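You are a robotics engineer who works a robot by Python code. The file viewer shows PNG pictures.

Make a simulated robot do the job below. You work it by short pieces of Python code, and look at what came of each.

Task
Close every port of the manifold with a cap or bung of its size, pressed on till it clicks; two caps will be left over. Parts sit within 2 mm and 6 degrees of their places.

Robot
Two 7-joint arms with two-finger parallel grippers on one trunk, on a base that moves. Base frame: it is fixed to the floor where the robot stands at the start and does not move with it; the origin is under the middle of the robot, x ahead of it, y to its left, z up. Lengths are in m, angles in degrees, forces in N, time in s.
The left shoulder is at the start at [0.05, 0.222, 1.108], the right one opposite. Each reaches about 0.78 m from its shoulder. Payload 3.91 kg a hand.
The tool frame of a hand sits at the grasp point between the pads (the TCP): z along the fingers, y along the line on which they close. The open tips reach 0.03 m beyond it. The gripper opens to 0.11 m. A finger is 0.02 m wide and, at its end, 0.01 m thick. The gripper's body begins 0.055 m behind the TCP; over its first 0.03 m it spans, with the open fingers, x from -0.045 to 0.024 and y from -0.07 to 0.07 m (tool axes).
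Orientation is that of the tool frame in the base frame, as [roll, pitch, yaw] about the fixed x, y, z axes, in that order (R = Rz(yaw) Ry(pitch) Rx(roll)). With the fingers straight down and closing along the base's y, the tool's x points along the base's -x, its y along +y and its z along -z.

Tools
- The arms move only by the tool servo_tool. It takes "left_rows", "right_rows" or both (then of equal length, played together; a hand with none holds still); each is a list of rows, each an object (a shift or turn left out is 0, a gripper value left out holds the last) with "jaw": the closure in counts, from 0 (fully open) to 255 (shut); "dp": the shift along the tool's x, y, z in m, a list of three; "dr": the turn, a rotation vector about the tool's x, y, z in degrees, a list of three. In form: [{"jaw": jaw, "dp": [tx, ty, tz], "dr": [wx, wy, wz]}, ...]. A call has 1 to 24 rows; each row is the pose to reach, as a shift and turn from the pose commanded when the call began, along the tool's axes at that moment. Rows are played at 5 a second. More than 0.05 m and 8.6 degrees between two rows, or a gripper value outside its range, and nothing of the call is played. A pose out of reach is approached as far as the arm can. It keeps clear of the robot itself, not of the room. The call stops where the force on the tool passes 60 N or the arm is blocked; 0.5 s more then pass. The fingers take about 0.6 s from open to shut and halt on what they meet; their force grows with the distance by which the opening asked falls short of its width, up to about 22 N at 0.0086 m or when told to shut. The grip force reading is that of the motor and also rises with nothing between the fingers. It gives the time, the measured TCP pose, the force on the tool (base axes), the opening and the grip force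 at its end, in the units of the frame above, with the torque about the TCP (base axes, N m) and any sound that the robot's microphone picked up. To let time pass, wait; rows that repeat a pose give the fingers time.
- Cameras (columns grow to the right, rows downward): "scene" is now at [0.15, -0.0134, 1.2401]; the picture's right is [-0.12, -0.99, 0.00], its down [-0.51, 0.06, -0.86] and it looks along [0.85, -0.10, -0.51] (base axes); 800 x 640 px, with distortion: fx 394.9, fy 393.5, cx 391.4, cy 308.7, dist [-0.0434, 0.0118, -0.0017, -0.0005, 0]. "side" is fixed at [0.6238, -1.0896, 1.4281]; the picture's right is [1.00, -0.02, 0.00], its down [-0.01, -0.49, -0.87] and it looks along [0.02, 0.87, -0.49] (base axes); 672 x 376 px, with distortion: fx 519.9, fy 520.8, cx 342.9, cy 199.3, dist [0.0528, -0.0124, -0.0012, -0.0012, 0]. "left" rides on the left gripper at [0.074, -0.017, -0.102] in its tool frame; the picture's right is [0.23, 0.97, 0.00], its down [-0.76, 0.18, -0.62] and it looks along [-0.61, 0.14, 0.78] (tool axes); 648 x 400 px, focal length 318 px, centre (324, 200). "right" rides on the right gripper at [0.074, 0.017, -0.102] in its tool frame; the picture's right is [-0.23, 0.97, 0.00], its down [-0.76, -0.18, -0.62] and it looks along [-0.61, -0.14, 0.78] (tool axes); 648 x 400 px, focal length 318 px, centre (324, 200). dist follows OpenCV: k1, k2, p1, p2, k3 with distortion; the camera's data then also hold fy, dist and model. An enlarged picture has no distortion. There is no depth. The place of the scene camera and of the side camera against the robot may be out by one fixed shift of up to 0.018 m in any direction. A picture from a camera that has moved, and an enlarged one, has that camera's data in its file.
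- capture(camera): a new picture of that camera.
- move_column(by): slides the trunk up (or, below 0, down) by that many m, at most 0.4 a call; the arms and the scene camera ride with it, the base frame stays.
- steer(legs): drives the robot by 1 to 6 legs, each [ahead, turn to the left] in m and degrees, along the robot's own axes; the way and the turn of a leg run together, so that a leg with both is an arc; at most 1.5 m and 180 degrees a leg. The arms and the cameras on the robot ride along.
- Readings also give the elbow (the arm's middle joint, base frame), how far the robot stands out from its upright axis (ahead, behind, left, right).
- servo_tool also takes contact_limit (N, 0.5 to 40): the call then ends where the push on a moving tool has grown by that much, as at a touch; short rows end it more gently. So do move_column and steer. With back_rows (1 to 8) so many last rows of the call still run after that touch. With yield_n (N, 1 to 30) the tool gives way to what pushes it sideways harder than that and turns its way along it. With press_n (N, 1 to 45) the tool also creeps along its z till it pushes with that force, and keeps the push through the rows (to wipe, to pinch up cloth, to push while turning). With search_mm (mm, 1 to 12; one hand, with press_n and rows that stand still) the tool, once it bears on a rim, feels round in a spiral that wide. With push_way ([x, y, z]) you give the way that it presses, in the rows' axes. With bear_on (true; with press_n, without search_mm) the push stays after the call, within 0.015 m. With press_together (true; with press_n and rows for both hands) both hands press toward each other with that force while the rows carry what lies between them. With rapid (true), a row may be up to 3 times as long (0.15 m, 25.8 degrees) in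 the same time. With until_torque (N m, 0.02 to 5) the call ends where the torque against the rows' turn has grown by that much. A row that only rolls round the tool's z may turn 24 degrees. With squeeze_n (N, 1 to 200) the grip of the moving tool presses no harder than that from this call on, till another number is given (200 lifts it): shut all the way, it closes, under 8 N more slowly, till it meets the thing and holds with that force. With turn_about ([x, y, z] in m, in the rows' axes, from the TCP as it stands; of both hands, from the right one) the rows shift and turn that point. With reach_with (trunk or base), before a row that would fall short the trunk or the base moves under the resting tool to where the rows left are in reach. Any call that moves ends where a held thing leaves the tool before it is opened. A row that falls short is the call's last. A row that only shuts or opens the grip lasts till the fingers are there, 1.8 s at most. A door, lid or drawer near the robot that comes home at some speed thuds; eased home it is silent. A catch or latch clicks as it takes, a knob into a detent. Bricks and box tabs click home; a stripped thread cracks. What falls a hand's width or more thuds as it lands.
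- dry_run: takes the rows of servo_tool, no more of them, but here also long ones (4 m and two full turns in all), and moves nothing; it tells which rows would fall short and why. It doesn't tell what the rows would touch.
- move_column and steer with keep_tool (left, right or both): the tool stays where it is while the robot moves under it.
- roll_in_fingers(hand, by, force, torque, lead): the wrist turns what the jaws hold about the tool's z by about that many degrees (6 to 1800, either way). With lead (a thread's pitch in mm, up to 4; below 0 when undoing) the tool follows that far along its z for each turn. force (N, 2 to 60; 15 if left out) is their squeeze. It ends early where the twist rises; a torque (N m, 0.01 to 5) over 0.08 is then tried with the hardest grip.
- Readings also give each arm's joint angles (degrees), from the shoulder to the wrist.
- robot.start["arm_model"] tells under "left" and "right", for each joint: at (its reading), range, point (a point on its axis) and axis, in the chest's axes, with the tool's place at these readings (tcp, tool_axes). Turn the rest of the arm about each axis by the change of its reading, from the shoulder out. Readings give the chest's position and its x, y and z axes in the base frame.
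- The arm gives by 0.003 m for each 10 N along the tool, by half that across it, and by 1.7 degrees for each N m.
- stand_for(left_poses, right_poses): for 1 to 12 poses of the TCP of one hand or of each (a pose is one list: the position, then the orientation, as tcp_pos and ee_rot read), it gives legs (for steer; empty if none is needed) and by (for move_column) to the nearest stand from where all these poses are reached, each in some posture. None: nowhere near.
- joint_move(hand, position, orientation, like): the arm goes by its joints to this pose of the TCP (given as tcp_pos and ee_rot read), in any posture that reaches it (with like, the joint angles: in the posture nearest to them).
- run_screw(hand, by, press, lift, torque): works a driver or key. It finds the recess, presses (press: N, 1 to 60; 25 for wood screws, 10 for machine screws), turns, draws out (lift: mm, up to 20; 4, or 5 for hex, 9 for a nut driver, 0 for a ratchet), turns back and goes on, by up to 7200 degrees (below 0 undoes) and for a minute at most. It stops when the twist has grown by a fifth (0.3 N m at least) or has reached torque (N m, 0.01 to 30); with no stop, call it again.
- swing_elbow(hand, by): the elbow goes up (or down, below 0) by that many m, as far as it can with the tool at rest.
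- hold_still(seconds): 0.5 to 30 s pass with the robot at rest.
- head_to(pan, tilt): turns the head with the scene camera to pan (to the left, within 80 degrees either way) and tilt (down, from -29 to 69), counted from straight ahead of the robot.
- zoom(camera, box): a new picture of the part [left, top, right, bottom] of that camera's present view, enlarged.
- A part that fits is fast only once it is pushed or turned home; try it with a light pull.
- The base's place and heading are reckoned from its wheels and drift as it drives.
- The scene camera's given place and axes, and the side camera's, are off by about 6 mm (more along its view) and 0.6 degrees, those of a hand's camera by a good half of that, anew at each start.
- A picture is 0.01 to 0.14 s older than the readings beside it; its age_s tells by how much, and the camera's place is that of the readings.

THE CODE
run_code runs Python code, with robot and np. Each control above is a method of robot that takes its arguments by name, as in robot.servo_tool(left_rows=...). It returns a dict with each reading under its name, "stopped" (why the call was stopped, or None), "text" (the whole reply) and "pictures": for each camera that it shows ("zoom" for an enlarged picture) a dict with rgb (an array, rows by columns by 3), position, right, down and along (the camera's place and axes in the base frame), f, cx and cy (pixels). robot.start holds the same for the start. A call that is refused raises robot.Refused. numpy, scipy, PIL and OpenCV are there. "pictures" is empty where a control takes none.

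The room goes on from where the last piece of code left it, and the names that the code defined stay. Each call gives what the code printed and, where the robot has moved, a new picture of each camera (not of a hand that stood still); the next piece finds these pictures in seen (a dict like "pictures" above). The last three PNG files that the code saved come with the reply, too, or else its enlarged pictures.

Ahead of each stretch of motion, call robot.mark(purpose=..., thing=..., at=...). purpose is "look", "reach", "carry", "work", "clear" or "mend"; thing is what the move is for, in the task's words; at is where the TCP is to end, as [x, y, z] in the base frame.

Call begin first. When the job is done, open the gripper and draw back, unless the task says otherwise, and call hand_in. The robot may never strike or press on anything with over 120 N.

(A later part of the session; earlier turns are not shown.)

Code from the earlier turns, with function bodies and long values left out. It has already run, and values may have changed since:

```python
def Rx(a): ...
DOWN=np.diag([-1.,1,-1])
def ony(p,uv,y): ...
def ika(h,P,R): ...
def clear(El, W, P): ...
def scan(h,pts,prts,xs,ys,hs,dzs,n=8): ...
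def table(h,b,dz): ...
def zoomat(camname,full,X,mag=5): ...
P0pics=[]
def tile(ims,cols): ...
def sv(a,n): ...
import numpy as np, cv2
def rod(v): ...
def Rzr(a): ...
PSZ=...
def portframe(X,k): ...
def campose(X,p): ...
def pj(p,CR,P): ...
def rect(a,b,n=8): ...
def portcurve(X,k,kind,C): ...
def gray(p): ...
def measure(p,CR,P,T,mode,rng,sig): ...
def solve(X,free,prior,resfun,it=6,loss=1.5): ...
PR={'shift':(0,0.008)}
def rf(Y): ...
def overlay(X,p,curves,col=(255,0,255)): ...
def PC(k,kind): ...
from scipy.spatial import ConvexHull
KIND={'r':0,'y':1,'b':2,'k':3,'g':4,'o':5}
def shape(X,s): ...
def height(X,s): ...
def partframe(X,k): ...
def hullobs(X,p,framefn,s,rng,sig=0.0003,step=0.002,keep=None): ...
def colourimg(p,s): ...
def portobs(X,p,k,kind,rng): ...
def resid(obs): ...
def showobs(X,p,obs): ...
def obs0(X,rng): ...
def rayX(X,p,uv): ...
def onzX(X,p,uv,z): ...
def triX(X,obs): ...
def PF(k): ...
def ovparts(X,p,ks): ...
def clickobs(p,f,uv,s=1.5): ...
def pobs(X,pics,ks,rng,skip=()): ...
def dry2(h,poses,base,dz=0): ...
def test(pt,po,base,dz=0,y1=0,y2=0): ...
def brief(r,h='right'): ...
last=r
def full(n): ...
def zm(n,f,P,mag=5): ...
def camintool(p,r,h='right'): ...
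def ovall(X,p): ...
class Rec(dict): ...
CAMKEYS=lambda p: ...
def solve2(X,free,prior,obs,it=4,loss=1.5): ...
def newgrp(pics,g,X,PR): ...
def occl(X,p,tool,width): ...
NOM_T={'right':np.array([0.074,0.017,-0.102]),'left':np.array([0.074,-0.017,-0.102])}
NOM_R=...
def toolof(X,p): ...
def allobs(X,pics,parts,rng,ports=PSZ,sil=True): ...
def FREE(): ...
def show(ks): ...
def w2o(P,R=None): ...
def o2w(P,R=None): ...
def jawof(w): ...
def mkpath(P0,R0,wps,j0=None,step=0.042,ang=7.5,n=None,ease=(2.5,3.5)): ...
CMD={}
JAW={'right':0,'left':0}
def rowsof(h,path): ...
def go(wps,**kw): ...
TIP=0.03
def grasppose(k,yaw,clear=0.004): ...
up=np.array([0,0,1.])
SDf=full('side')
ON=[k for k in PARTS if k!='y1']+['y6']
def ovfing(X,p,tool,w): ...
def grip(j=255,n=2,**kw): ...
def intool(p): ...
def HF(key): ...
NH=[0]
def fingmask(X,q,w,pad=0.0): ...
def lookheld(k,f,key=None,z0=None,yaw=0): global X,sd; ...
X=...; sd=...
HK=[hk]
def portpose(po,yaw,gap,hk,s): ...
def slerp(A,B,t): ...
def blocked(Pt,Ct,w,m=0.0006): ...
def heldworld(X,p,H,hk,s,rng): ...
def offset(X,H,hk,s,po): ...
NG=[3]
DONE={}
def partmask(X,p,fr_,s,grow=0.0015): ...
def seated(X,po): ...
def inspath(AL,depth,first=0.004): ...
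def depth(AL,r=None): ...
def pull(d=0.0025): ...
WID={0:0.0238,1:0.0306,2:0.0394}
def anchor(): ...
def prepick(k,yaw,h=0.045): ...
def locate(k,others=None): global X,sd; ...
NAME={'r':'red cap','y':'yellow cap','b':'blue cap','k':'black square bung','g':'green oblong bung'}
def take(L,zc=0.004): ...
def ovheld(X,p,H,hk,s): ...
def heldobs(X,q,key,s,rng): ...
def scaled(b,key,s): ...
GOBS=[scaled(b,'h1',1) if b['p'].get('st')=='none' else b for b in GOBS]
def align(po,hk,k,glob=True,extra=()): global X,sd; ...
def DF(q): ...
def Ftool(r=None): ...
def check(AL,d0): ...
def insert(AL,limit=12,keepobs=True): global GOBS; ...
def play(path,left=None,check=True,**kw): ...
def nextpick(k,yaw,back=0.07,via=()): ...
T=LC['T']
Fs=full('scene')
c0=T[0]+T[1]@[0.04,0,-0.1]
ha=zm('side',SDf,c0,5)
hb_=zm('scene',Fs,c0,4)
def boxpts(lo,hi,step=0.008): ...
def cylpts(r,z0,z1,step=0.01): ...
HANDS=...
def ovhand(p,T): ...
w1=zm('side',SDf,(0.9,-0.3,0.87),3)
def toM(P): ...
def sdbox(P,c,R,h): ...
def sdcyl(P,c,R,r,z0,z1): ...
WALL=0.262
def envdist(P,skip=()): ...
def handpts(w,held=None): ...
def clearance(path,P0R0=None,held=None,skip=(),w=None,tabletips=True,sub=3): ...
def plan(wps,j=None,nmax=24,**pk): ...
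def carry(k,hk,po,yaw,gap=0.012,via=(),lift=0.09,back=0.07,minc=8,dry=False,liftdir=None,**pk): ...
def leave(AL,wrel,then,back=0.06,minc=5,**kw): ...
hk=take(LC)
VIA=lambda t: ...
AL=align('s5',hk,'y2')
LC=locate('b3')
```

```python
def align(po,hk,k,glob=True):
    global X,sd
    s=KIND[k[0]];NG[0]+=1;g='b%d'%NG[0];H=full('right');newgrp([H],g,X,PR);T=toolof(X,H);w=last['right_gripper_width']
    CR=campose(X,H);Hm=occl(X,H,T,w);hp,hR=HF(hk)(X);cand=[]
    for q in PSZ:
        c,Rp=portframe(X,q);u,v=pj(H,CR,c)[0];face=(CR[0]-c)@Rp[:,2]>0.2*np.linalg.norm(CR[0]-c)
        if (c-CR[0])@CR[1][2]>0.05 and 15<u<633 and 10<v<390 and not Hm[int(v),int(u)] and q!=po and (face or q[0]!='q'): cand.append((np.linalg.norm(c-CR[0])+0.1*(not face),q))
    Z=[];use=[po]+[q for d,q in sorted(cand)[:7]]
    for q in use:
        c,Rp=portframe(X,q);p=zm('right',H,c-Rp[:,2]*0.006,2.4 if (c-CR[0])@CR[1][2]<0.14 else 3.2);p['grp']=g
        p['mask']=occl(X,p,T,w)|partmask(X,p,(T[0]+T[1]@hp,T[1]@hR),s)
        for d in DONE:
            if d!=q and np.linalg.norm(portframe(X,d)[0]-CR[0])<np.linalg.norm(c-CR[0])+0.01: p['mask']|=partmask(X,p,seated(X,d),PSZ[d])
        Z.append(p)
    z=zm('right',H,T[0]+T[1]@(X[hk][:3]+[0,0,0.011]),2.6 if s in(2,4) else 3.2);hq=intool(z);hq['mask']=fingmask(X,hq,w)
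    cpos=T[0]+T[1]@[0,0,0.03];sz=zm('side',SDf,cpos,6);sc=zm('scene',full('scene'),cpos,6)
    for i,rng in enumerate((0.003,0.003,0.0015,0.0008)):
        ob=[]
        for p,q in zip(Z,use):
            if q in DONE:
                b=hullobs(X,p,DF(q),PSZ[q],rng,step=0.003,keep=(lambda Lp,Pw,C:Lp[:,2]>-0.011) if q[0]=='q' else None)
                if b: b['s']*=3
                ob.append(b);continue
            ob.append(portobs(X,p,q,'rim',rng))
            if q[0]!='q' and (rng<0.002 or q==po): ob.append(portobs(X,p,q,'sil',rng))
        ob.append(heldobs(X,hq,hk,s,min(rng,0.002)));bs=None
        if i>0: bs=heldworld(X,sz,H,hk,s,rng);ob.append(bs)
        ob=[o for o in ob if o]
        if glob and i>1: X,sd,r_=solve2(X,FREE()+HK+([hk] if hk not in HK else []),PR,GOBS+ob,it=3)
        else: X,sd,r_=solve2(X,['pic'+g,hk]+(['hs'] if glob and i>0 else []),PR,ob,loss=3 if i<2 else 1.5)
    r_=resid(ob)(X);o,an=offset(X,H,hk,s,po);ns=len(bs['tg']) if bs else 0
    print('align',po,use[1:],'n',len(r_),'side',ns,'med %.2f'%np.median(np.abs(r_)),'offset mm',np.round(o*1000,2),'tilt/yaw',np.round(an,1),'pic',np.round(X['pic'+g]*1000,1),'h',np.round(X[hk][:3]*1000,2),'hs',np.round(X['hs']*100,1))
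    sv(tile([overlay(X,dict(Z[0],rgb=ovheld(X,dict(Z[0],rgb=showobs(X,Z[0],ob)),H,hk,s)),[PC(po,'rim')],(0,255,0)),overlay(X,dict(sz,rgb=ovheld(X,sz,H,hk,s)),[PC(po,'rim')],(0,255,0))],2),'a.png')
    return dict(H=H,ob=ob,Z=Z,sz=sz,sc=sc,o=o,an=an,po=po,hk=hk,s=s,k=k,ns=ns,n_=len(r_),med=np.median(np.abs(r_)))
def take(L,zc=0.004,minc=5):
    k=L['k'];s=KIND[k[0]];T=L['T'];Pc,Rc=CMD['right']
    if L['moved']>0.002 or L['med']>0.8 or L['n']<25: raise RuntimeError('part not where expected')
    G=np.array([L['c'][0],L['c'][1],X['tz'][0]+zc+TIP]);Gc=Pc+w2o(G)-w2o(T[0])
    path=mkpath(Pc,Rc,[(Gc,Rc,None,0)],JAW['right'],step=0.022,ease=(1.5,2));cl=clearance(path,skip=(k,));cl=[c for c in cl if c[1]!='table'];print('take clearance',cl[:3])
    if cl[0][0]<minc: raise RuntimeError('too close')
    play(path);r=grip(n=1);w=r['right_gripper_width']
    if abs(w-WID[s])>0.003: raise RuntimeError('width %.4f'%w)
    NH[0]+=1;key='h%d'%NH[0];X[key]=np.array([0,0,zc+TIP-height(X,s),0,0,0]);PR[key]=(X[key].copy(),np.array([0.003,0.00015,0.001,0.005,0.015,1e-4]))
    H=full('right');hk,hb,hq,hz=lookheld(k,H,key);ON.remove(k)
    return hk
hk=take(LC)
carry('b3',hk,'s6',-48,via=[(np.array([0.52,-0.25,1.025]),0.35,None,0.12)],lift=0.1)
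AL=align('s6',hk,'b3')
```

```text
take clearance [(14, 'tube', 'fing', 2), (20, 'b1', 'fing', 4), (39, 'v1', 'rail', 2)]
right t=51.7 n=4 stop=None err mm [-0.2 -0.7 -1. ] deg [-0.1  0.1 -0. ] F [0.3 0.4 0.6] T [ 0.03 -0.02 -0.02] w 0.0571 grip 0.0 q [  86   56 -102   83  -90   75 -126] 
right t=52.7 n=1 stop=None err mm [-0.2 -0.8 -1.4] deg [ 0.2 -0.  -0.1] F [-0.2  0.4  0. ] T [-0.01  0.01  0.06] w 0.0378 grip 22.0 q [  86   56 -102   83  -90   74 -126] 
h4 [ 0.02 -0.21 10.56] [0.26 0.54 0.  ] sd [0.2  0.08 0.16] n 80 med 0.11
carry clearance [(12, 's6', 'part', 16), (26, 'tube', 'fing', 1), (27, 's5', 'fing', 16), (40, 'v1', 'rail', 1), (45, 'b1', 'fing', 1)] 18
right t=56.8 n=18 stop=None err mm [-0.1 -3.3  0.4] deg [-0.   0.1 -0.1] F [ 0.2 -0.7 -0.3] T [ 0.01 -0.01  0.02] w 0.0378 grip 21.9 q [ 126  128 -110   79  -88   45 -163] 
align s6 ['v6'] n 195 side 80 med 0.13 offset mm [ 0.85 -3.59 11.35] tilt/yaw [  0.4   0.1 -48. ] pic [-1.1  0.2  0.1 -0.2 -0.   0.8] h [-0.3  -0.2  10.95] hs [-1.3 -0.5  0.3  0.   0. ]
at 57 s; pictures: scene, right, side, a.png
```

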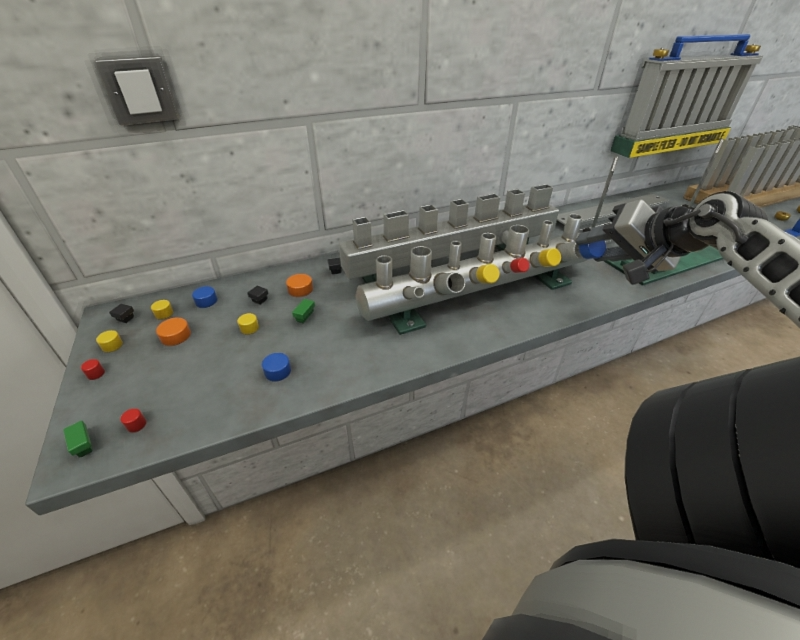

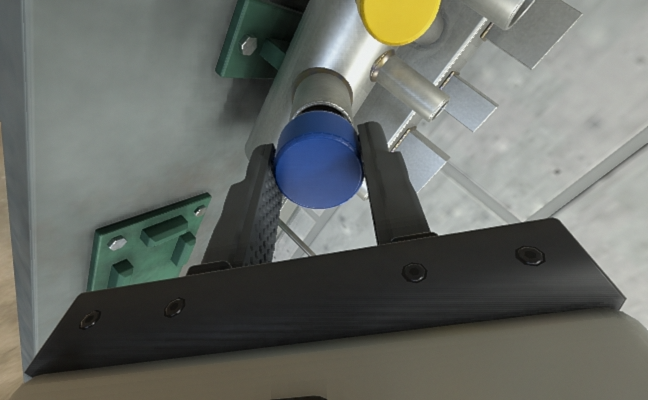

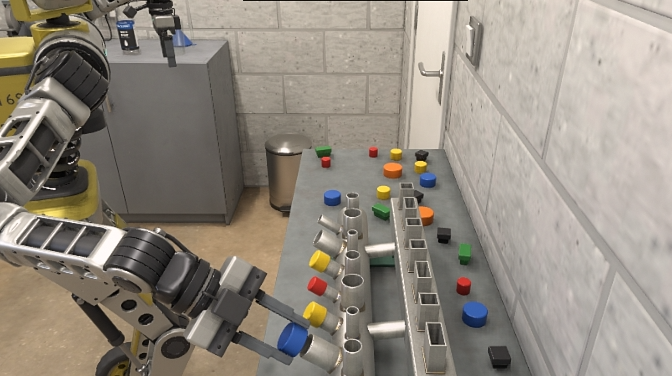

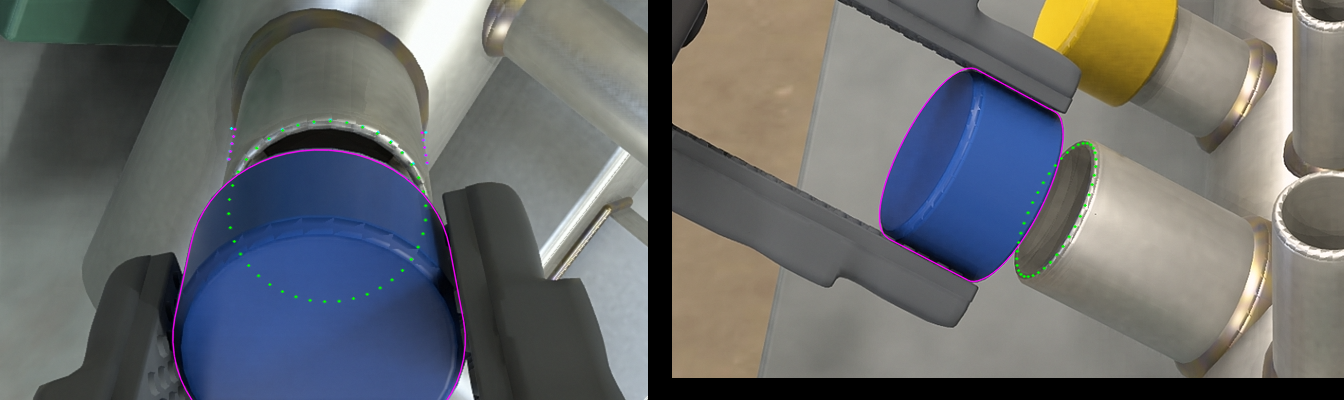

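```python
def inspath(AL,depth,first=0.005):
    c,Rp=portframe(X,AL['po']);Rp=w2o(c,Rp)[1];o=AL['o'];P,R=CMD['right'];AL['P0']=P-Rp@o;AL['n']=Rp[:,2];AL['R']=R
    ds=[max(first,o[2]*0.6),0.003]+list(np.linspace(-0.001,-depth,int(np.ceil(depth/0.005))+1))
    return [(AL['P0']+AL['n']*d,R,None) for d in ds]
insert(AL)
nextpick('b1',0,via=VIA(0.65))
LC=locate('b1')
```

```text
right t=59.3 n=9 stop=contact(row 9) err mm [-4.7  0.1  4.1] deg [ 0.  -0.2 -0.3] F [-3.3 -3.3 -3.8] T [0.01 0.06 0.02] w 0.0380 grip 21.9 q [ 130  124 -117   75  -88   41 -163] snap
depth [19.8 -0.3  0.4] heard snap
right t=59.8 n=2 stop=None err mm [ 2.4 -0.2 -1.1] deg [ 0.  -0.2 -0.4] F [-6.8 -4.1  6.7] T [-0.06  0.06 -0.02] w 0.0380 grip 21.5 q [ 129  125 -117   75  -88   41 -163] 
pull 6.7 [19.8 -0.3  0.4]
leave clearance [(6, 's6', 'fing', 3), (21, 's5', 'fing', 3), (22, 'v6', 'fing', 1), (28, 'b1', 'fing', 20), (32, 'tube', 'fing', 1)] 20
right t=65.2 n=20 stop=None err mm [-0.8  1.7  2.7] deg [ 0.4 -0.  -0. ] F [-0.4  0.6 -0.3] T [-0.01 -0.04 -0.01] w 0.0577 grip 0.1 q [  91   45 -101   80  -87   80 -122] 
locate b1 with [] n 66 med 0.21 moved mm [ 0.  -0.1 -0. ] pic [-0.1  0.6 -1.5  0.2  0.3  0.1] hand-cmd [0.1 0.1 0.7]
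at 65 s; pictures: scene, right, side, a.png
```

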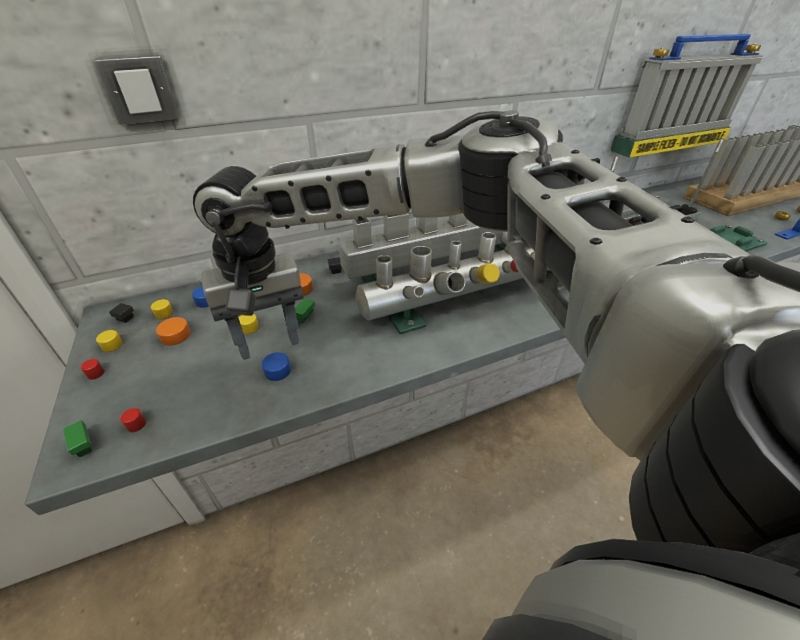

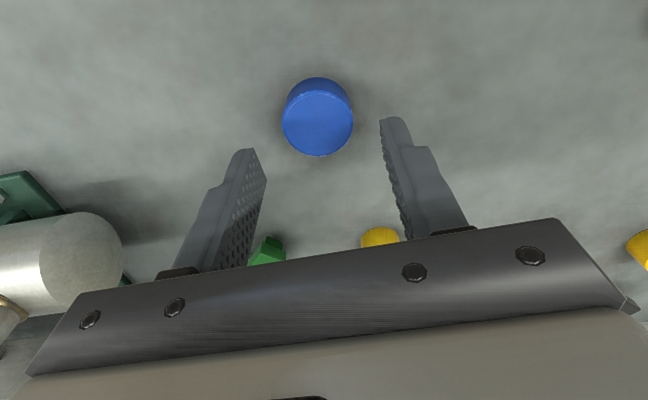

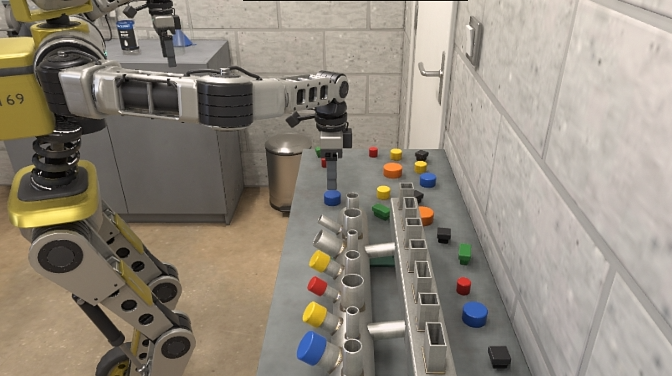

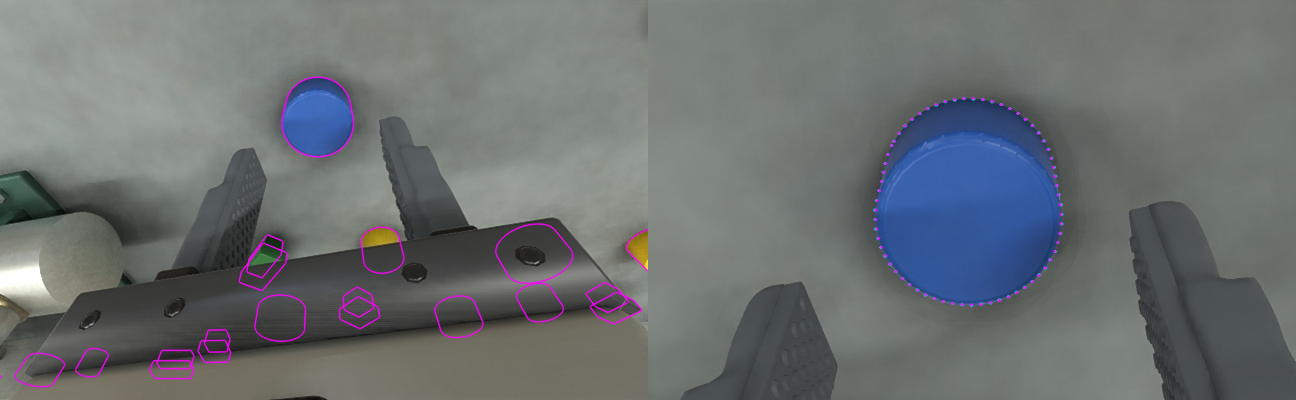

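```python
hk=take(LC)
carry('b1',hk,'s2',-15,lift=0.1,back=0.06,via=[(np.array([0.545,-0.2,1.015]),0.6,None,0.08)])
AL=align('s2',hk,'b1')
```

```text
take clearance [(77, 'g2', 'fing', 4), (88, 'tube', 'rail', 4), (92, 'y5', 'box', 4)]
right t=66.4 n=4 stop=None err mm [-0.6 -0.9 -1.8] deg [ 0.2 -0.  -0.1] F [-0.6  0.3  0.8] T [ 0.   -0.    0.03] w 0.0577 grip 0.0 q [  88   44 -104   78  -88   74 -123] 
right t=67.4 n=1 stop=None err mm [-0.1 -1.3 -1.4] deg [ 0.2 -0.  -0.1] F [0.  0.9 1.2] T [-0.01 -0.03  0.03] w 0.0389 grip 22.0 q [  88   44 -104   78  -88   74 -123] 
h5 [-0.02 -0.19 12.03] [ 0.25  0.5  -0.  ] sd [0.2  0.07 0.16] n 85 med 0.17
carry clearance [(12, 's2', 'part', 12), (21, 's3', 'fing', 12), (27, 's1', 'fing', 12), (44, 'table', 'part', 1), (46, 'v2', 'fing', 12)] 14
right t=70.6 n=14 stop=None err mm [-1.4 -1.4 -3. ] deg [-0.1  0.2 -0. ] F [-0.2 -0.   0.5] T [ 0.    0.03 -0.04] w 0.0389 grip 22.3 q [ 104  119 -118  128 -150   43 -106] 
align s2 ['s1', 's4', 's5', 'v1', 'v3', 's6'] n 323 side 77 med 0.18 offset mm [-2.4  -0.94 11.82] tilt/yaw [  0.    0.  -14.9] pic [-0.3 -0.3 -0.1  2.1 -0.   1.1] h [ 0.42 -0.08 11.15] hs [-1.3 -0.5 -0.5  0.   0. ]
at 71 s; pictures: scene, right, side, a.png
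```

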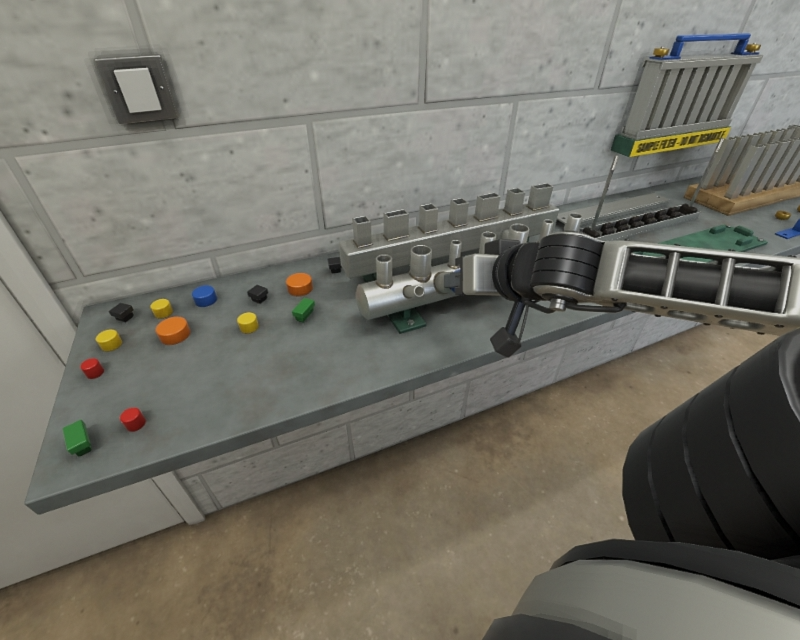

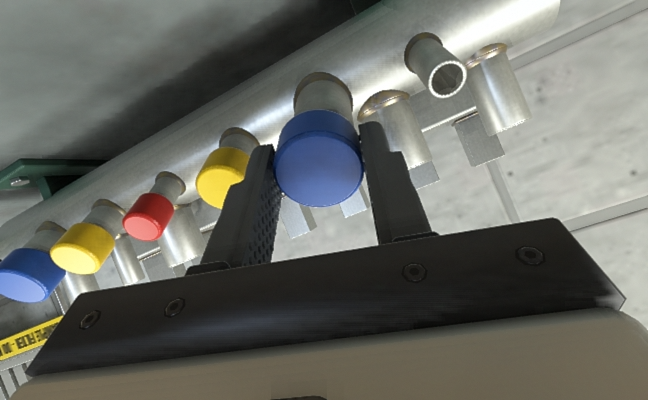

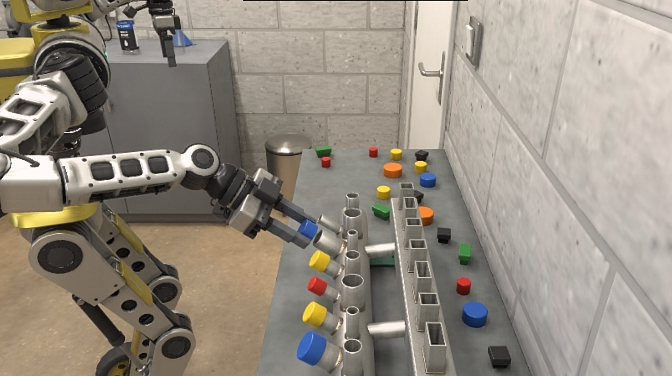

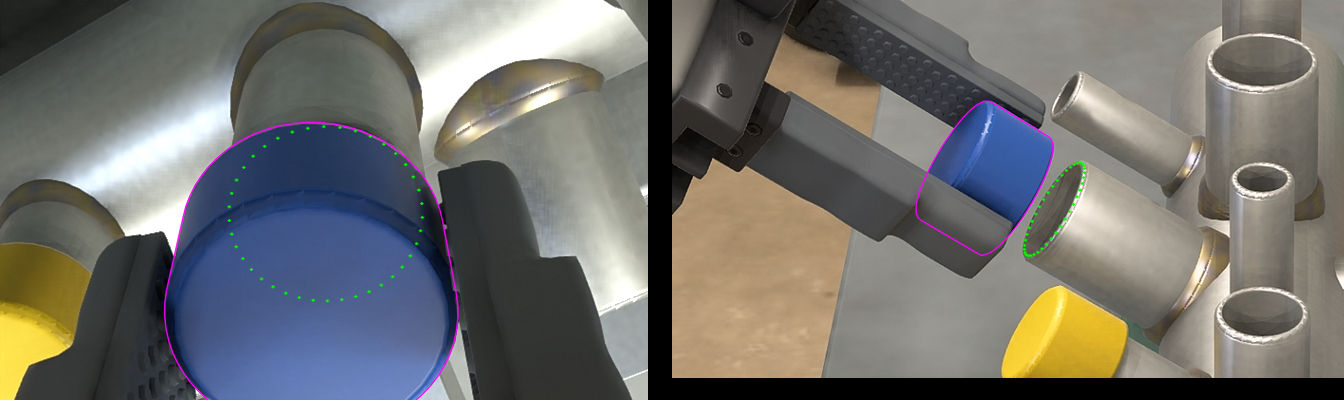

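```python
insert(AL)
nextpick('r1',20,back=0.06,via=[(np.array([0.535,-0.2,1.015]),0.35,None,0.08)])
LC=locate('r1')
```

```text
right t=73.2 n=9 stop=contact(row 9) err mm [-5.4 -0.2  3. ] deg [-0.  -0.  -0.1] F [ 2.9 -3.1 -4. ] T [0.01 0.01 0.08] w 0.0389 grip 22.3 q [ 108  113 -125  122 -154   41 -102] snap
depth [19.9  0.6 -0.5] heard snap
right t=73.6 n=2 stop=None err mm [ 1.6 -0.5 -2.1] deg [ 0.   0.1 -0.1] F [ 3.8 -4.4  5. ] T [-0.04 -0.03 -0.01] w 0.0389 grip 22.0 q [ 108  113 -125  122 -154   41 -102] 
pull 5.0 [19.8  0.6 -0.6]
leave clearance [(7, 's2', 'fing', 3), (9, 's3', 'fing', 2), (15, 's1', 'fing', 1), (21, 'v2', 'fing', 1), (28, 'r1', 'fing', 18)] 18
right t=78.8 n=18 stop=None err mm [0.5 2.  2.5] deg [ 0.  -0.1  0.1] F [0.2 0.1 0.1] T [-0.04 -0.01  0.  ] w 0.0418 grip 0.0 q [  88    9  -98   49  -86   82 -138] 
locate r1 with ['g1'] n 43 med 0.24 moved mm [0.1 0.2 0. ] pic [ 0.2 -0.9  0.1 -0.4  0.  -0.4] hand-cmd [1.3 0.7 0.6]
at 79 s; pictures: scene, right, side, a.png
```

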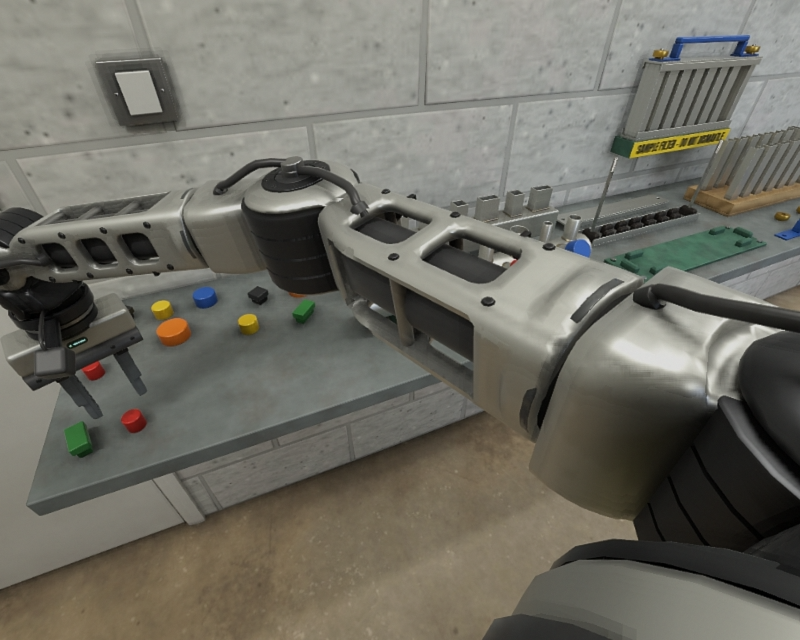

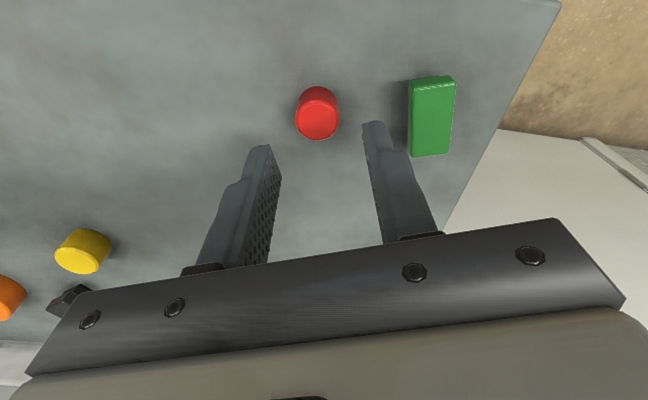

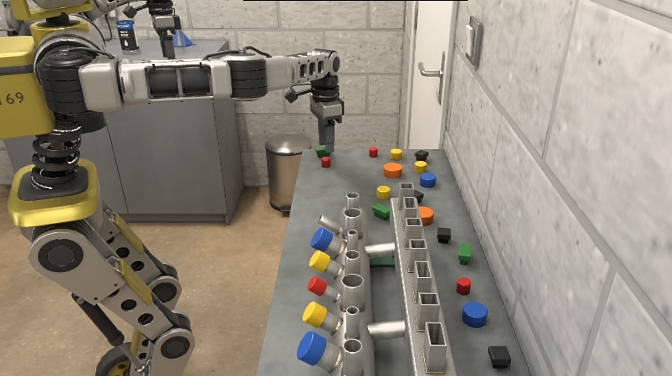

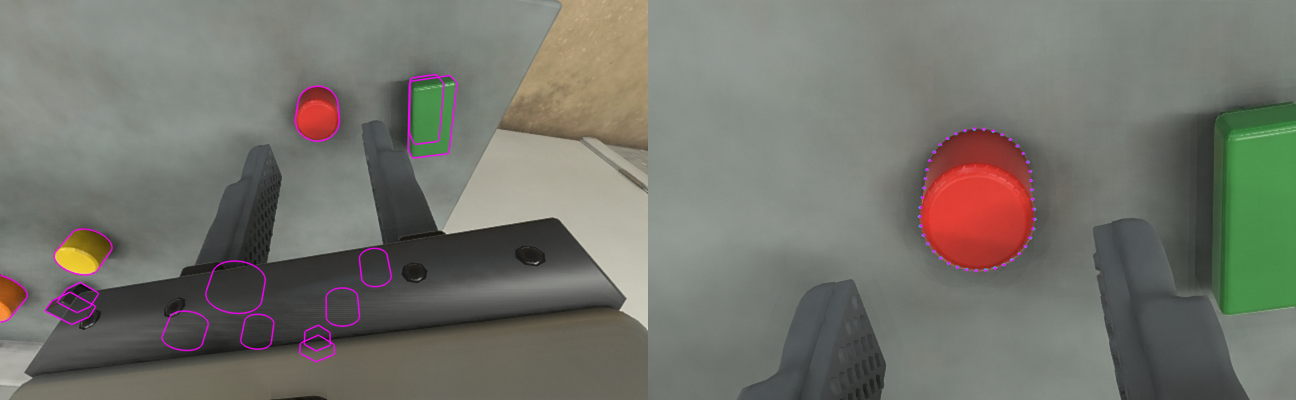

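```python
hk=take(LC)
via=[(np.array([0.555,-0.12,1.0]),0.6,None,0.1)]
path=carry('r1',hk,'s1',-15,lift=0.09,back=0.05,via=via,dry=True)
Pe,Re=w2o(*portpose('s1',-15,-0.026,hk,0))
print(robot.dry_run(right_rows=rowsof('right',path+[(Pe,Re,None),path[-1],path[-3]]))['text'])
```

```text
take clearance [(13, 'g1', 'fing', 4), (112, 'r3', 'box', 4), (124, 'o1', 'rail', 4)]
right t=79.9 n=4 stop=None err mm [-0.7 -1.  -0. ] deg [ 0.  -0.1  0. ] F [-0.1  0.3  0.2] T [ 0.01 -0.02 -0.  ] w 0.0418 grip 0.1 q [  84    9  -99   48  -88   78 -138] 
right t=80.5 n=1 stop=None err mm [-0.8 -1.1 -0.1] deg [ 0.  -0.1  0. ] F [-0.6  0.7  0.3] T [-0.01 -0.03 -0.04] w 0.0227 grip 21.8 q [  84    9  -99   48  -88   78 -138] 
h6 [-1.81 -0.02 11.03] [0.02 0.21 0.  ] sd [0.38 0.1  0.4 ] n 42 med 0.11
carry clearance [(12, 's1', 'part', 14), (23, 's2', 'fing', 14), (38, 'g1', 'fing', 1), (46, 'table', 'part', 1), (52, 'v2', 'part', 14)] 16
every row is in reach
every row is in reach
at 80 s; pictures: scene, right, side, 279_zoom.png
```

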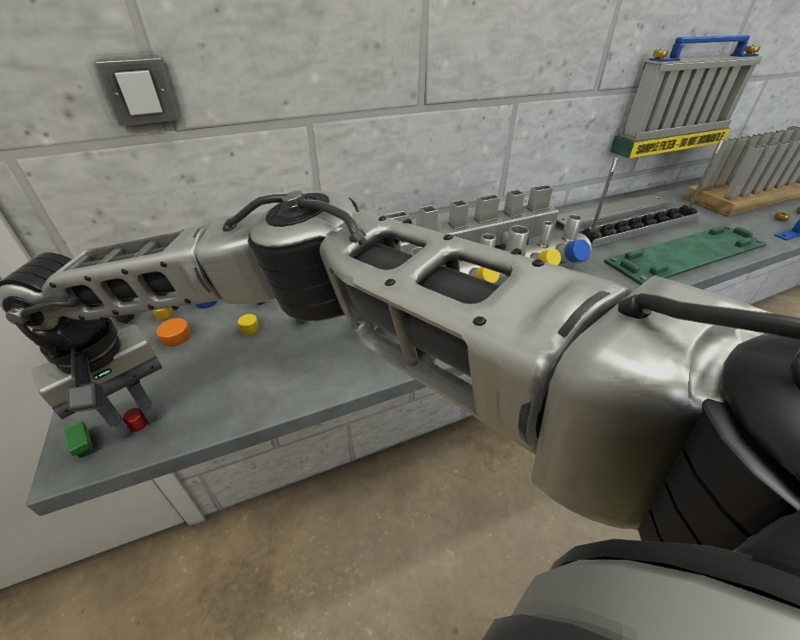

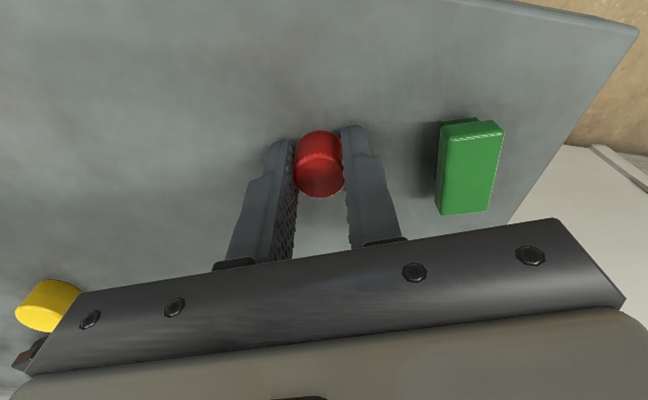

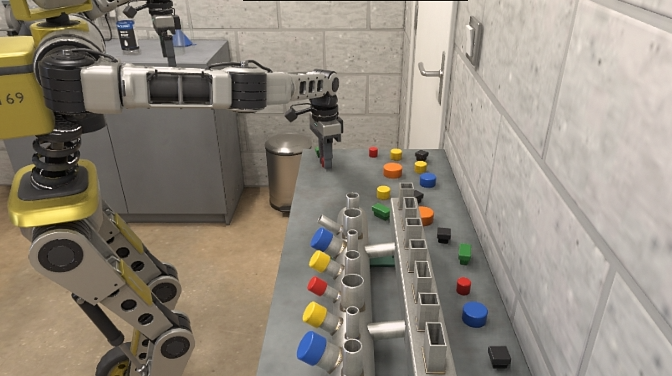

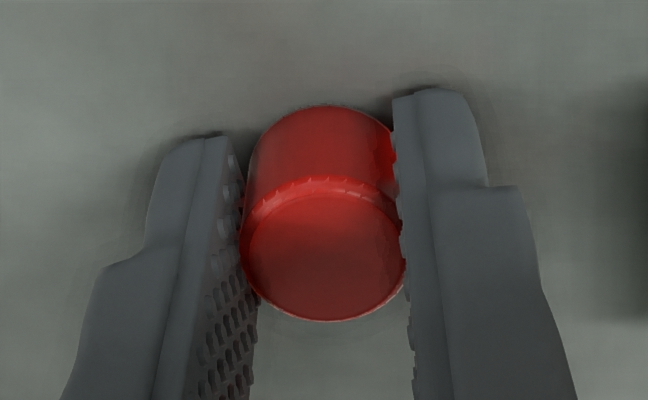

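```python
carry('r1',hk,'s1',-15,lift=0.09,back=0.05,via=via)
AL=align('s1',hk,'r1')
parts0={k:tuple(X['p_'+k][:2]) for k in ON if k[0]!='o'}
ports0={k:(portframe(X,k)[0],portframe(X,k)[1]@DOWN) for k in PSZ if k[0]!='s'}
for b_,dz in [((0.039,0.007,22.4),0.06),((0.16,0.0,30),0.1),((0.2,0.0,30),0.12),((0.24,0.0,35),0.12),((0.26,0.0,33),0.12),((0.26,0.02,33),0.12),((0.25,0.02,40),0.12),((0.28,0.02,30),0.12),((0.28,0.04,30),0.12),((0.3,0.05,25),0.12)]: table('right',b_,dz)
```

```text
carry clearance [(12, 's1', 'part', 14), (23, 's2', 'fing', 14), (38, 'g1', 'fing', 1), (46, 'table', 'part', 1), (52, 'v2', 'part', 14)] 16
right t=84.1 n=16 stop=None err mm [-0.9  0.2 -0.1] deg [-0.  -0.2  0. ] F [-0.   0.  -0.3] T [-0.03 -0.   -0.02] w 0.0228 grip 21.8 q [  98  107 -118  134 -161   53  -86] 
align s1 ['s2', 's3', 's4', 'v1', 'v2', 's5', 'v4'] n 240 side 47 med 0.29 offset mm [ 0.22 -0.66 13.29] tilt/yaw [  0.6  -0.3 -15.1] pic [ 0.1  1.1 -0.9  2.6  0.9  0. ] h [-1.96  0.12 11.16] hs [-1.4 -0.5 -0.5  0.   0. ]
right (0.039, 0.007, 22.4) 0.06
    b2:-99 b4:-99 g1:9 g2:31 g3:-99 k1:-99 k2:-99 k3:-99 k4:-99 r3:-99 r4:-99 y3:-99 y4:-99 y5:-99
    q1:-99 q2:-99 q3:-99 q4:-99 q5:-99 q6:-99 q7:-99 v1:25 v2:30 v3:35 v4:35 v5:25 v6:-99 v7:-99
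right (0.16, 0.0, 30) 0.1
    b2:-99 b4:-99 g1:35 g2:38 g3:44 k1:-99 k2:38 k3:43 k4:-99 r3:22 r4:43 y3:-99 y4:-99 y5:38
    q1:27 q2:34 q3:40 q4:40 q5:38 q6:-99 q7:-99 v1:22 v2:29 v3:37 v4:44 v5:44 v6:43 v7:37
right (0.2, 0.0, 30) 0.12
    b2:38 b4:41 g1:35 g2:38 g3:50 k1:-99 k2:39 k3:48 k4:-99 r3:30 r4:49 y3:-99 y4:-99 y5:39
    q1:24 q2:31 q3:39 q4:41 q5:41 q6:38 q7:-99 v1:21 v2:25 v3:32 v4:42 v5:43 v6:44 v7:42
right (0.24, 0.0, 35) 0.12
    b2:39 b4:33 g1:39 g2:25 g3:39 k1:22 k2:39 k3:42 k4:-99 r3:40 r4:36 y3:39 y4:39 y5:33
    q1:27 q2:35 q3:43 q4:44 q5:45 q6:41 q7:19 v1:10 v2:16 v3:24 v4:35 v5:47 v6:45 v7:39
right (0.26, 0.0, 33) 0.12
    b2:38 b4:34 g1:36 g2:22 g3:39 k1:31 k2:38 k3:41 k4:26 r3:39 r4:35 y3:40 y4:39 y5:30
    q1:25 q2:33 q3:41 q4:45 q5:45 q6:42 q7:34 v1:7 v2:12 v3:20 v4:31 v5:44 v6:45 v7:41
right (0.26, 0.02, 33) 0.12
    b2:39 b4:33 g1:38 g2:21 g3:37 k1:38 k2:39 k3:38 k4:-99 r3:40 r4:36 y3:40 y4:39 y5:29
    q1:27 q2:35 q3:43 q4:44 q5:44 q6:40 q7:12 v1:8 v2:15 v3:24 v4:35 v5:48 v6:44 v7:40
right (0.25, 0.02, 40) 0.12
    b2:39 b4:30 g1:36 g2:19 g3:34 k1:39 k2:39 k3:30 k4:-99 r3:40 r4:32 y3:39 y4:39 y5:25
    q1:30 q2:36 q3:45 q4:46 q5:42 q6:36 q7:-99 v1:8 v2:16 v3:26 v4:38 v5:45 v6:40 v7:33
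right (0.28, 0.02, 30) 0.12
    b2:40 b4:35 g1:35 g2:19 g3:38 k1:37 k2:37 k3:38 k4:26 r3:39 r4:34 y3:39 y4:40 y5:27
    q1:24 q2:32 q3:40 q4:44 q5:45 q6:42 q7:31 v1:5 v2:11 v3:20 v4:32 v5:45 v6:45 v7:41
right (0.28, 0.04, 30) 0.12
    b2:38 b4:33 g1:38 g2:19 g3:37 k1:38 k2:38 k3:37 k4:-99 r3:39 r4:35 y3:40 y4:39 y5:25
    q1:26 q2:34 q3:43 q4:44 q5:45 q6:41 q7:-99 v1:7 v2:14 v3:24 v4:36 v5:48 v6:44 v7:39
right (0.3, 0.05, 25) 0.12
    b2:40 b4:36 g1:33 g2:18 g3:45 k1:37 k2:39 k3:38 k4:11 r3:38 r4:36 y3:39 y4:40 y5:24
    q1:22 q2:30 q3:39 q4:43 q5:44 q6:43 q7:15 v1:6 v2:13 v3:23 v4:34 v5:45 v6:47 v7:42
at 84 s; pictures: scene, right, side, a.png
```

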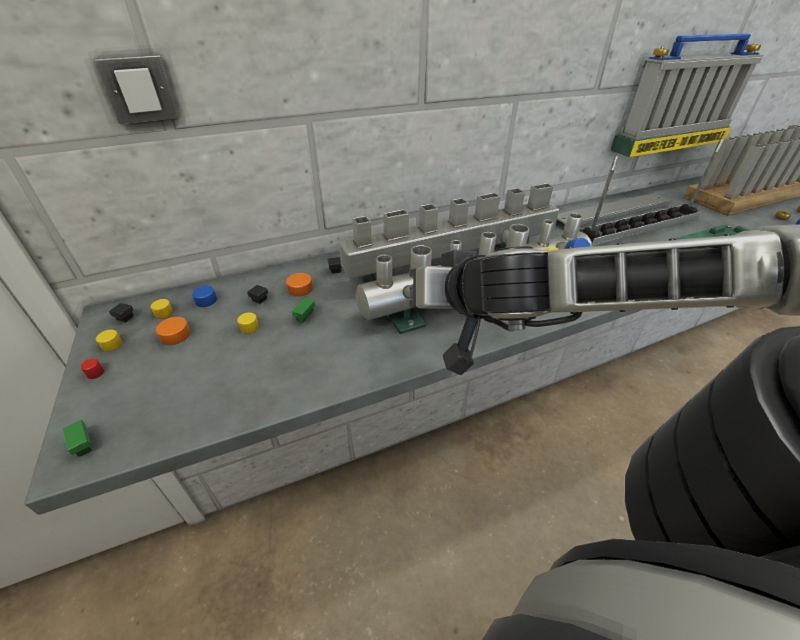

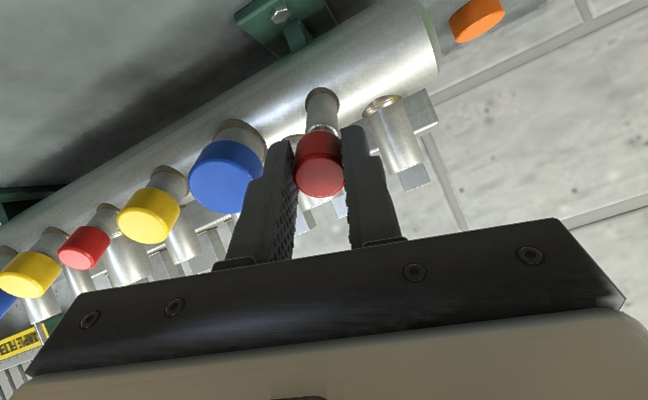

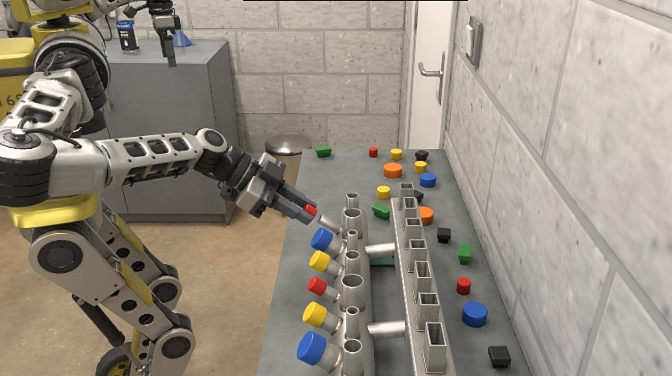

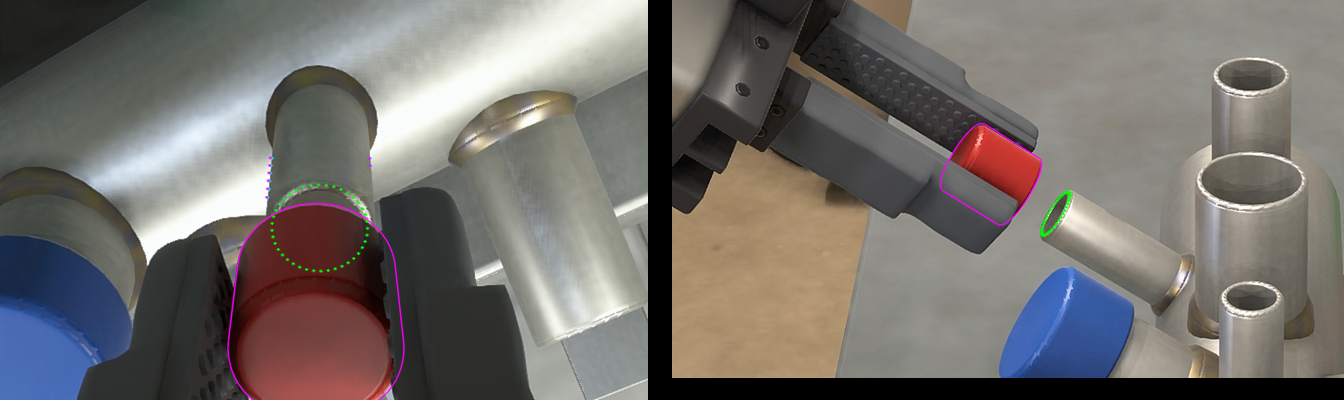

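```python
TH=np.linspace(0,2*np.pi,40,endpoint=False)
def rimfine(X,p,k,rng):
    CR=campose(X,p);th=np.linspace(0,2*np.pi,120,endpoint=False);s=PSZ[k]
    def cur(Y):
        c,R=portframe(Y,k)
        if s<3: r=Y['rad'][s]-Y['hw'][0];P=np.c_[r*np.cos(th),r*np.sin(th),0*th];T=np.c_[-np.sin(th),np.cos(th),0*th]
        else: P,T=rect(*((Y['sq'][0],Y['sq'][0]) if s==3 else Y['sq'][1:]),n=20)
        return c+P@R.T,T@R.T
    P,T=cur(X);m=measure(p,CR,P,T,'ridge',rng,0.0004)
    if m is None or len(m[0])<6: return None
    idx,tg,n,ppm=m
    return dict(p=p,f=lambda Y,c:cur(Y)[0][idx],tg=tg,n=n,ppm=ppm,s=max(0.5,0.00025*ppm),k=k,kind='rim')
def align(po,hk,k,glob=True):
    global X,sd
    s=KIND[k[0]];NG[0]+=1;g='b%d'%NG[0];H=full('right');newgrp([H],g,X,PR);T=toolof(X,H);w=last['right_gripper_width']
    CR=campose(X,H);Hm=occl(X,H,T,w);hp,hR=HF(hk)(X);cand=[]
    for q in PSZ:
        c,Rp=portframe(X,q);u,v=pj(H,CR,c)[0];face=(CR[0]-c)@Rp[:,2]>0.2*np.linalg.norm(CR[0]-c)
        if (c-CR[0])@CR[1][2]>0.05 and 15<u<633 and 10<v<390 and not Hm[int(v),int(u)] and q!=po and (face or q[0]!='q'): cand.append((np.linalg.norm(c-CR[0])+0.1*(not face)+0.08*(q in DONE),q))
    Z=[];use=[po]+[q for d,q in sorted(cand)[:7]]
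    for q in use:
        c,Rp=portframe(X,q);p=zm('right',H,c-Rp[:,2]*0.006,2.4 if (c-CR[0])@CR[1][2]<0.14 else 3.2);p['grp']=g
        p['mask']=occl(X,p,T,w)|partmask(X,p,(T[0]+T[1]@hp,T[1]@hR),s,0.0006)
        for d in DONE:
            if d!=q and np.linalg.norm(portframe(X,d)[0]-CR[0])<np.linalg.norm(c-CR[0])+0.01: p['mask']|=partmask(X,p,seated(X,d),PSZ[d])
        Z.append(p)
    z=zm('right',H,T[0]+T[1]@(X[hk][:3]+[0,0,0.011]),2.6 if s in(2,4) else 3.2);hq=intool(z);hq['mask']=fingmask(X,hq,w)
    cpos=T[0]+T[1]@[0,0,0.03];sz=zm('side',SDf,cpos,6);sc=zm('scene',full('scene'),cpos,6)
    for i,rng in enumerate((0.003,0.003,0.0015,0.001)):
        ob=[]
        for p,q in zip(Z,use):
            if q in DONE:
                b=hullobs(X,p,DF(q),PSZ[q],rng,step=0.003,keep=(lambda Lp,Pw,C:Lp[:,2]>-0.011) if q[0]=='q' else None)
                if b: b['s']*=6
                ob.append(b);continue
            ob.append(rimfine(X,p,q,min(rng,0.002)) if q==po else portobs(X,p,q,'rim',rng))
            if q[0]!='q' and (rng<0.002 or q==po): ob.append(portobs(X,p,q,'sil',rng))
        ob.append(heldobs(X,hq,hk,s,min(rng,0.002)));bs=None
        if i>0: bs=heldworld(X,sz,H,hk,s,rng);ob.append(bs)
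        ob=[o for o in ob if o]
        if glob and i>1: X,sd,r_=solve2(X,FREE()+HK+([hk] if hk not in HK else []),PR,GOBS+ob,it=3)
        else: X,sd,r_=solve2(X,['pic'+g,hk]+(['hs'] if glob and i>0 else []),PR,ob,loss=3 if i<2 else 1.5)
    r_=resid(ob)(X);o,an=offset(X,H,hk,s,po);ns=len(bs['tg']) if bs else 0
    print('align',po,use[1:],'n',len(r_),'side',ns,'med %.2f'%np.median(np.abs(r_)),'offset mm',np.round(o*1000,2),'tilt/yaw',np.round(an,1),'pic',np.round(X['pic'+g]*1000,1),'h',np.round(X[hk][:3]*1000,2),'hs',np.round(X['hs']*100,1))
    sv(tile([overlay(X,dict(Z[0],rgb=ovheld(X,dict(Z[0],rgb=showobs(X,Z[0],ob)),H,hk,s)),[PC(po,'rim')],(0,255,0)),overlay(X,dict(sz,rgb=ovheld(X,sz,H,hk,s)),[PC(po,'rim')],(0,255,0))],2),'a.png')
    return dict(H=H,ob=ob,Z=Z,sz=sz,sc=sc,o=o,an=an,po=po,hk=hk,s=s,k=k,ns=ns,n_=len(r_),med=np.median(np.abs(r_)))
AL=align('s1',hk,'r1')
show(['mpos','myaw','pitch','q','s','sang','tz','right_t','right_r','st1'])
```

```text
align s1 ['s2', 's3', 'v1', 'v2', 's4', 'v4', 's5'] n 276 side 48 med 0.23 offset mm [ 0.19 -0.68 13.28] tilt/yaw [  0.7  -0.3 -15. ] pic [-0.1  1.2 -1.   1.6  1.   0.2] h [-2.05  0.11 11.29] hs [-1.3 -0.5 -0.5  0.   0. ]
mpos [ 653.2 -431.7  973.1] [0.9 0.7 0.5]
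myaw [-32.4] [1.]
pitch [63.9] [0.]
q [99.8 -0.  20.9] [0.1 0.  0. ]
s [-60.   -0.  -31.1] [0. 0. 0.]
sang [947.9] [0.9]
tz [849.3] [0.5]
right_t [ 2.1 -0.5 -0.5] [0.2 0.4 0.3]
right_r [-2.1  1.5  1.8] [0.8 0.6 0.6]
st1 [-0.1  2.8 -0.2  0.4 -0.3  4.4] [0.8 0.7 0.4 0.5 0.6 0.9]
at 84 s; pictures: a.png
```

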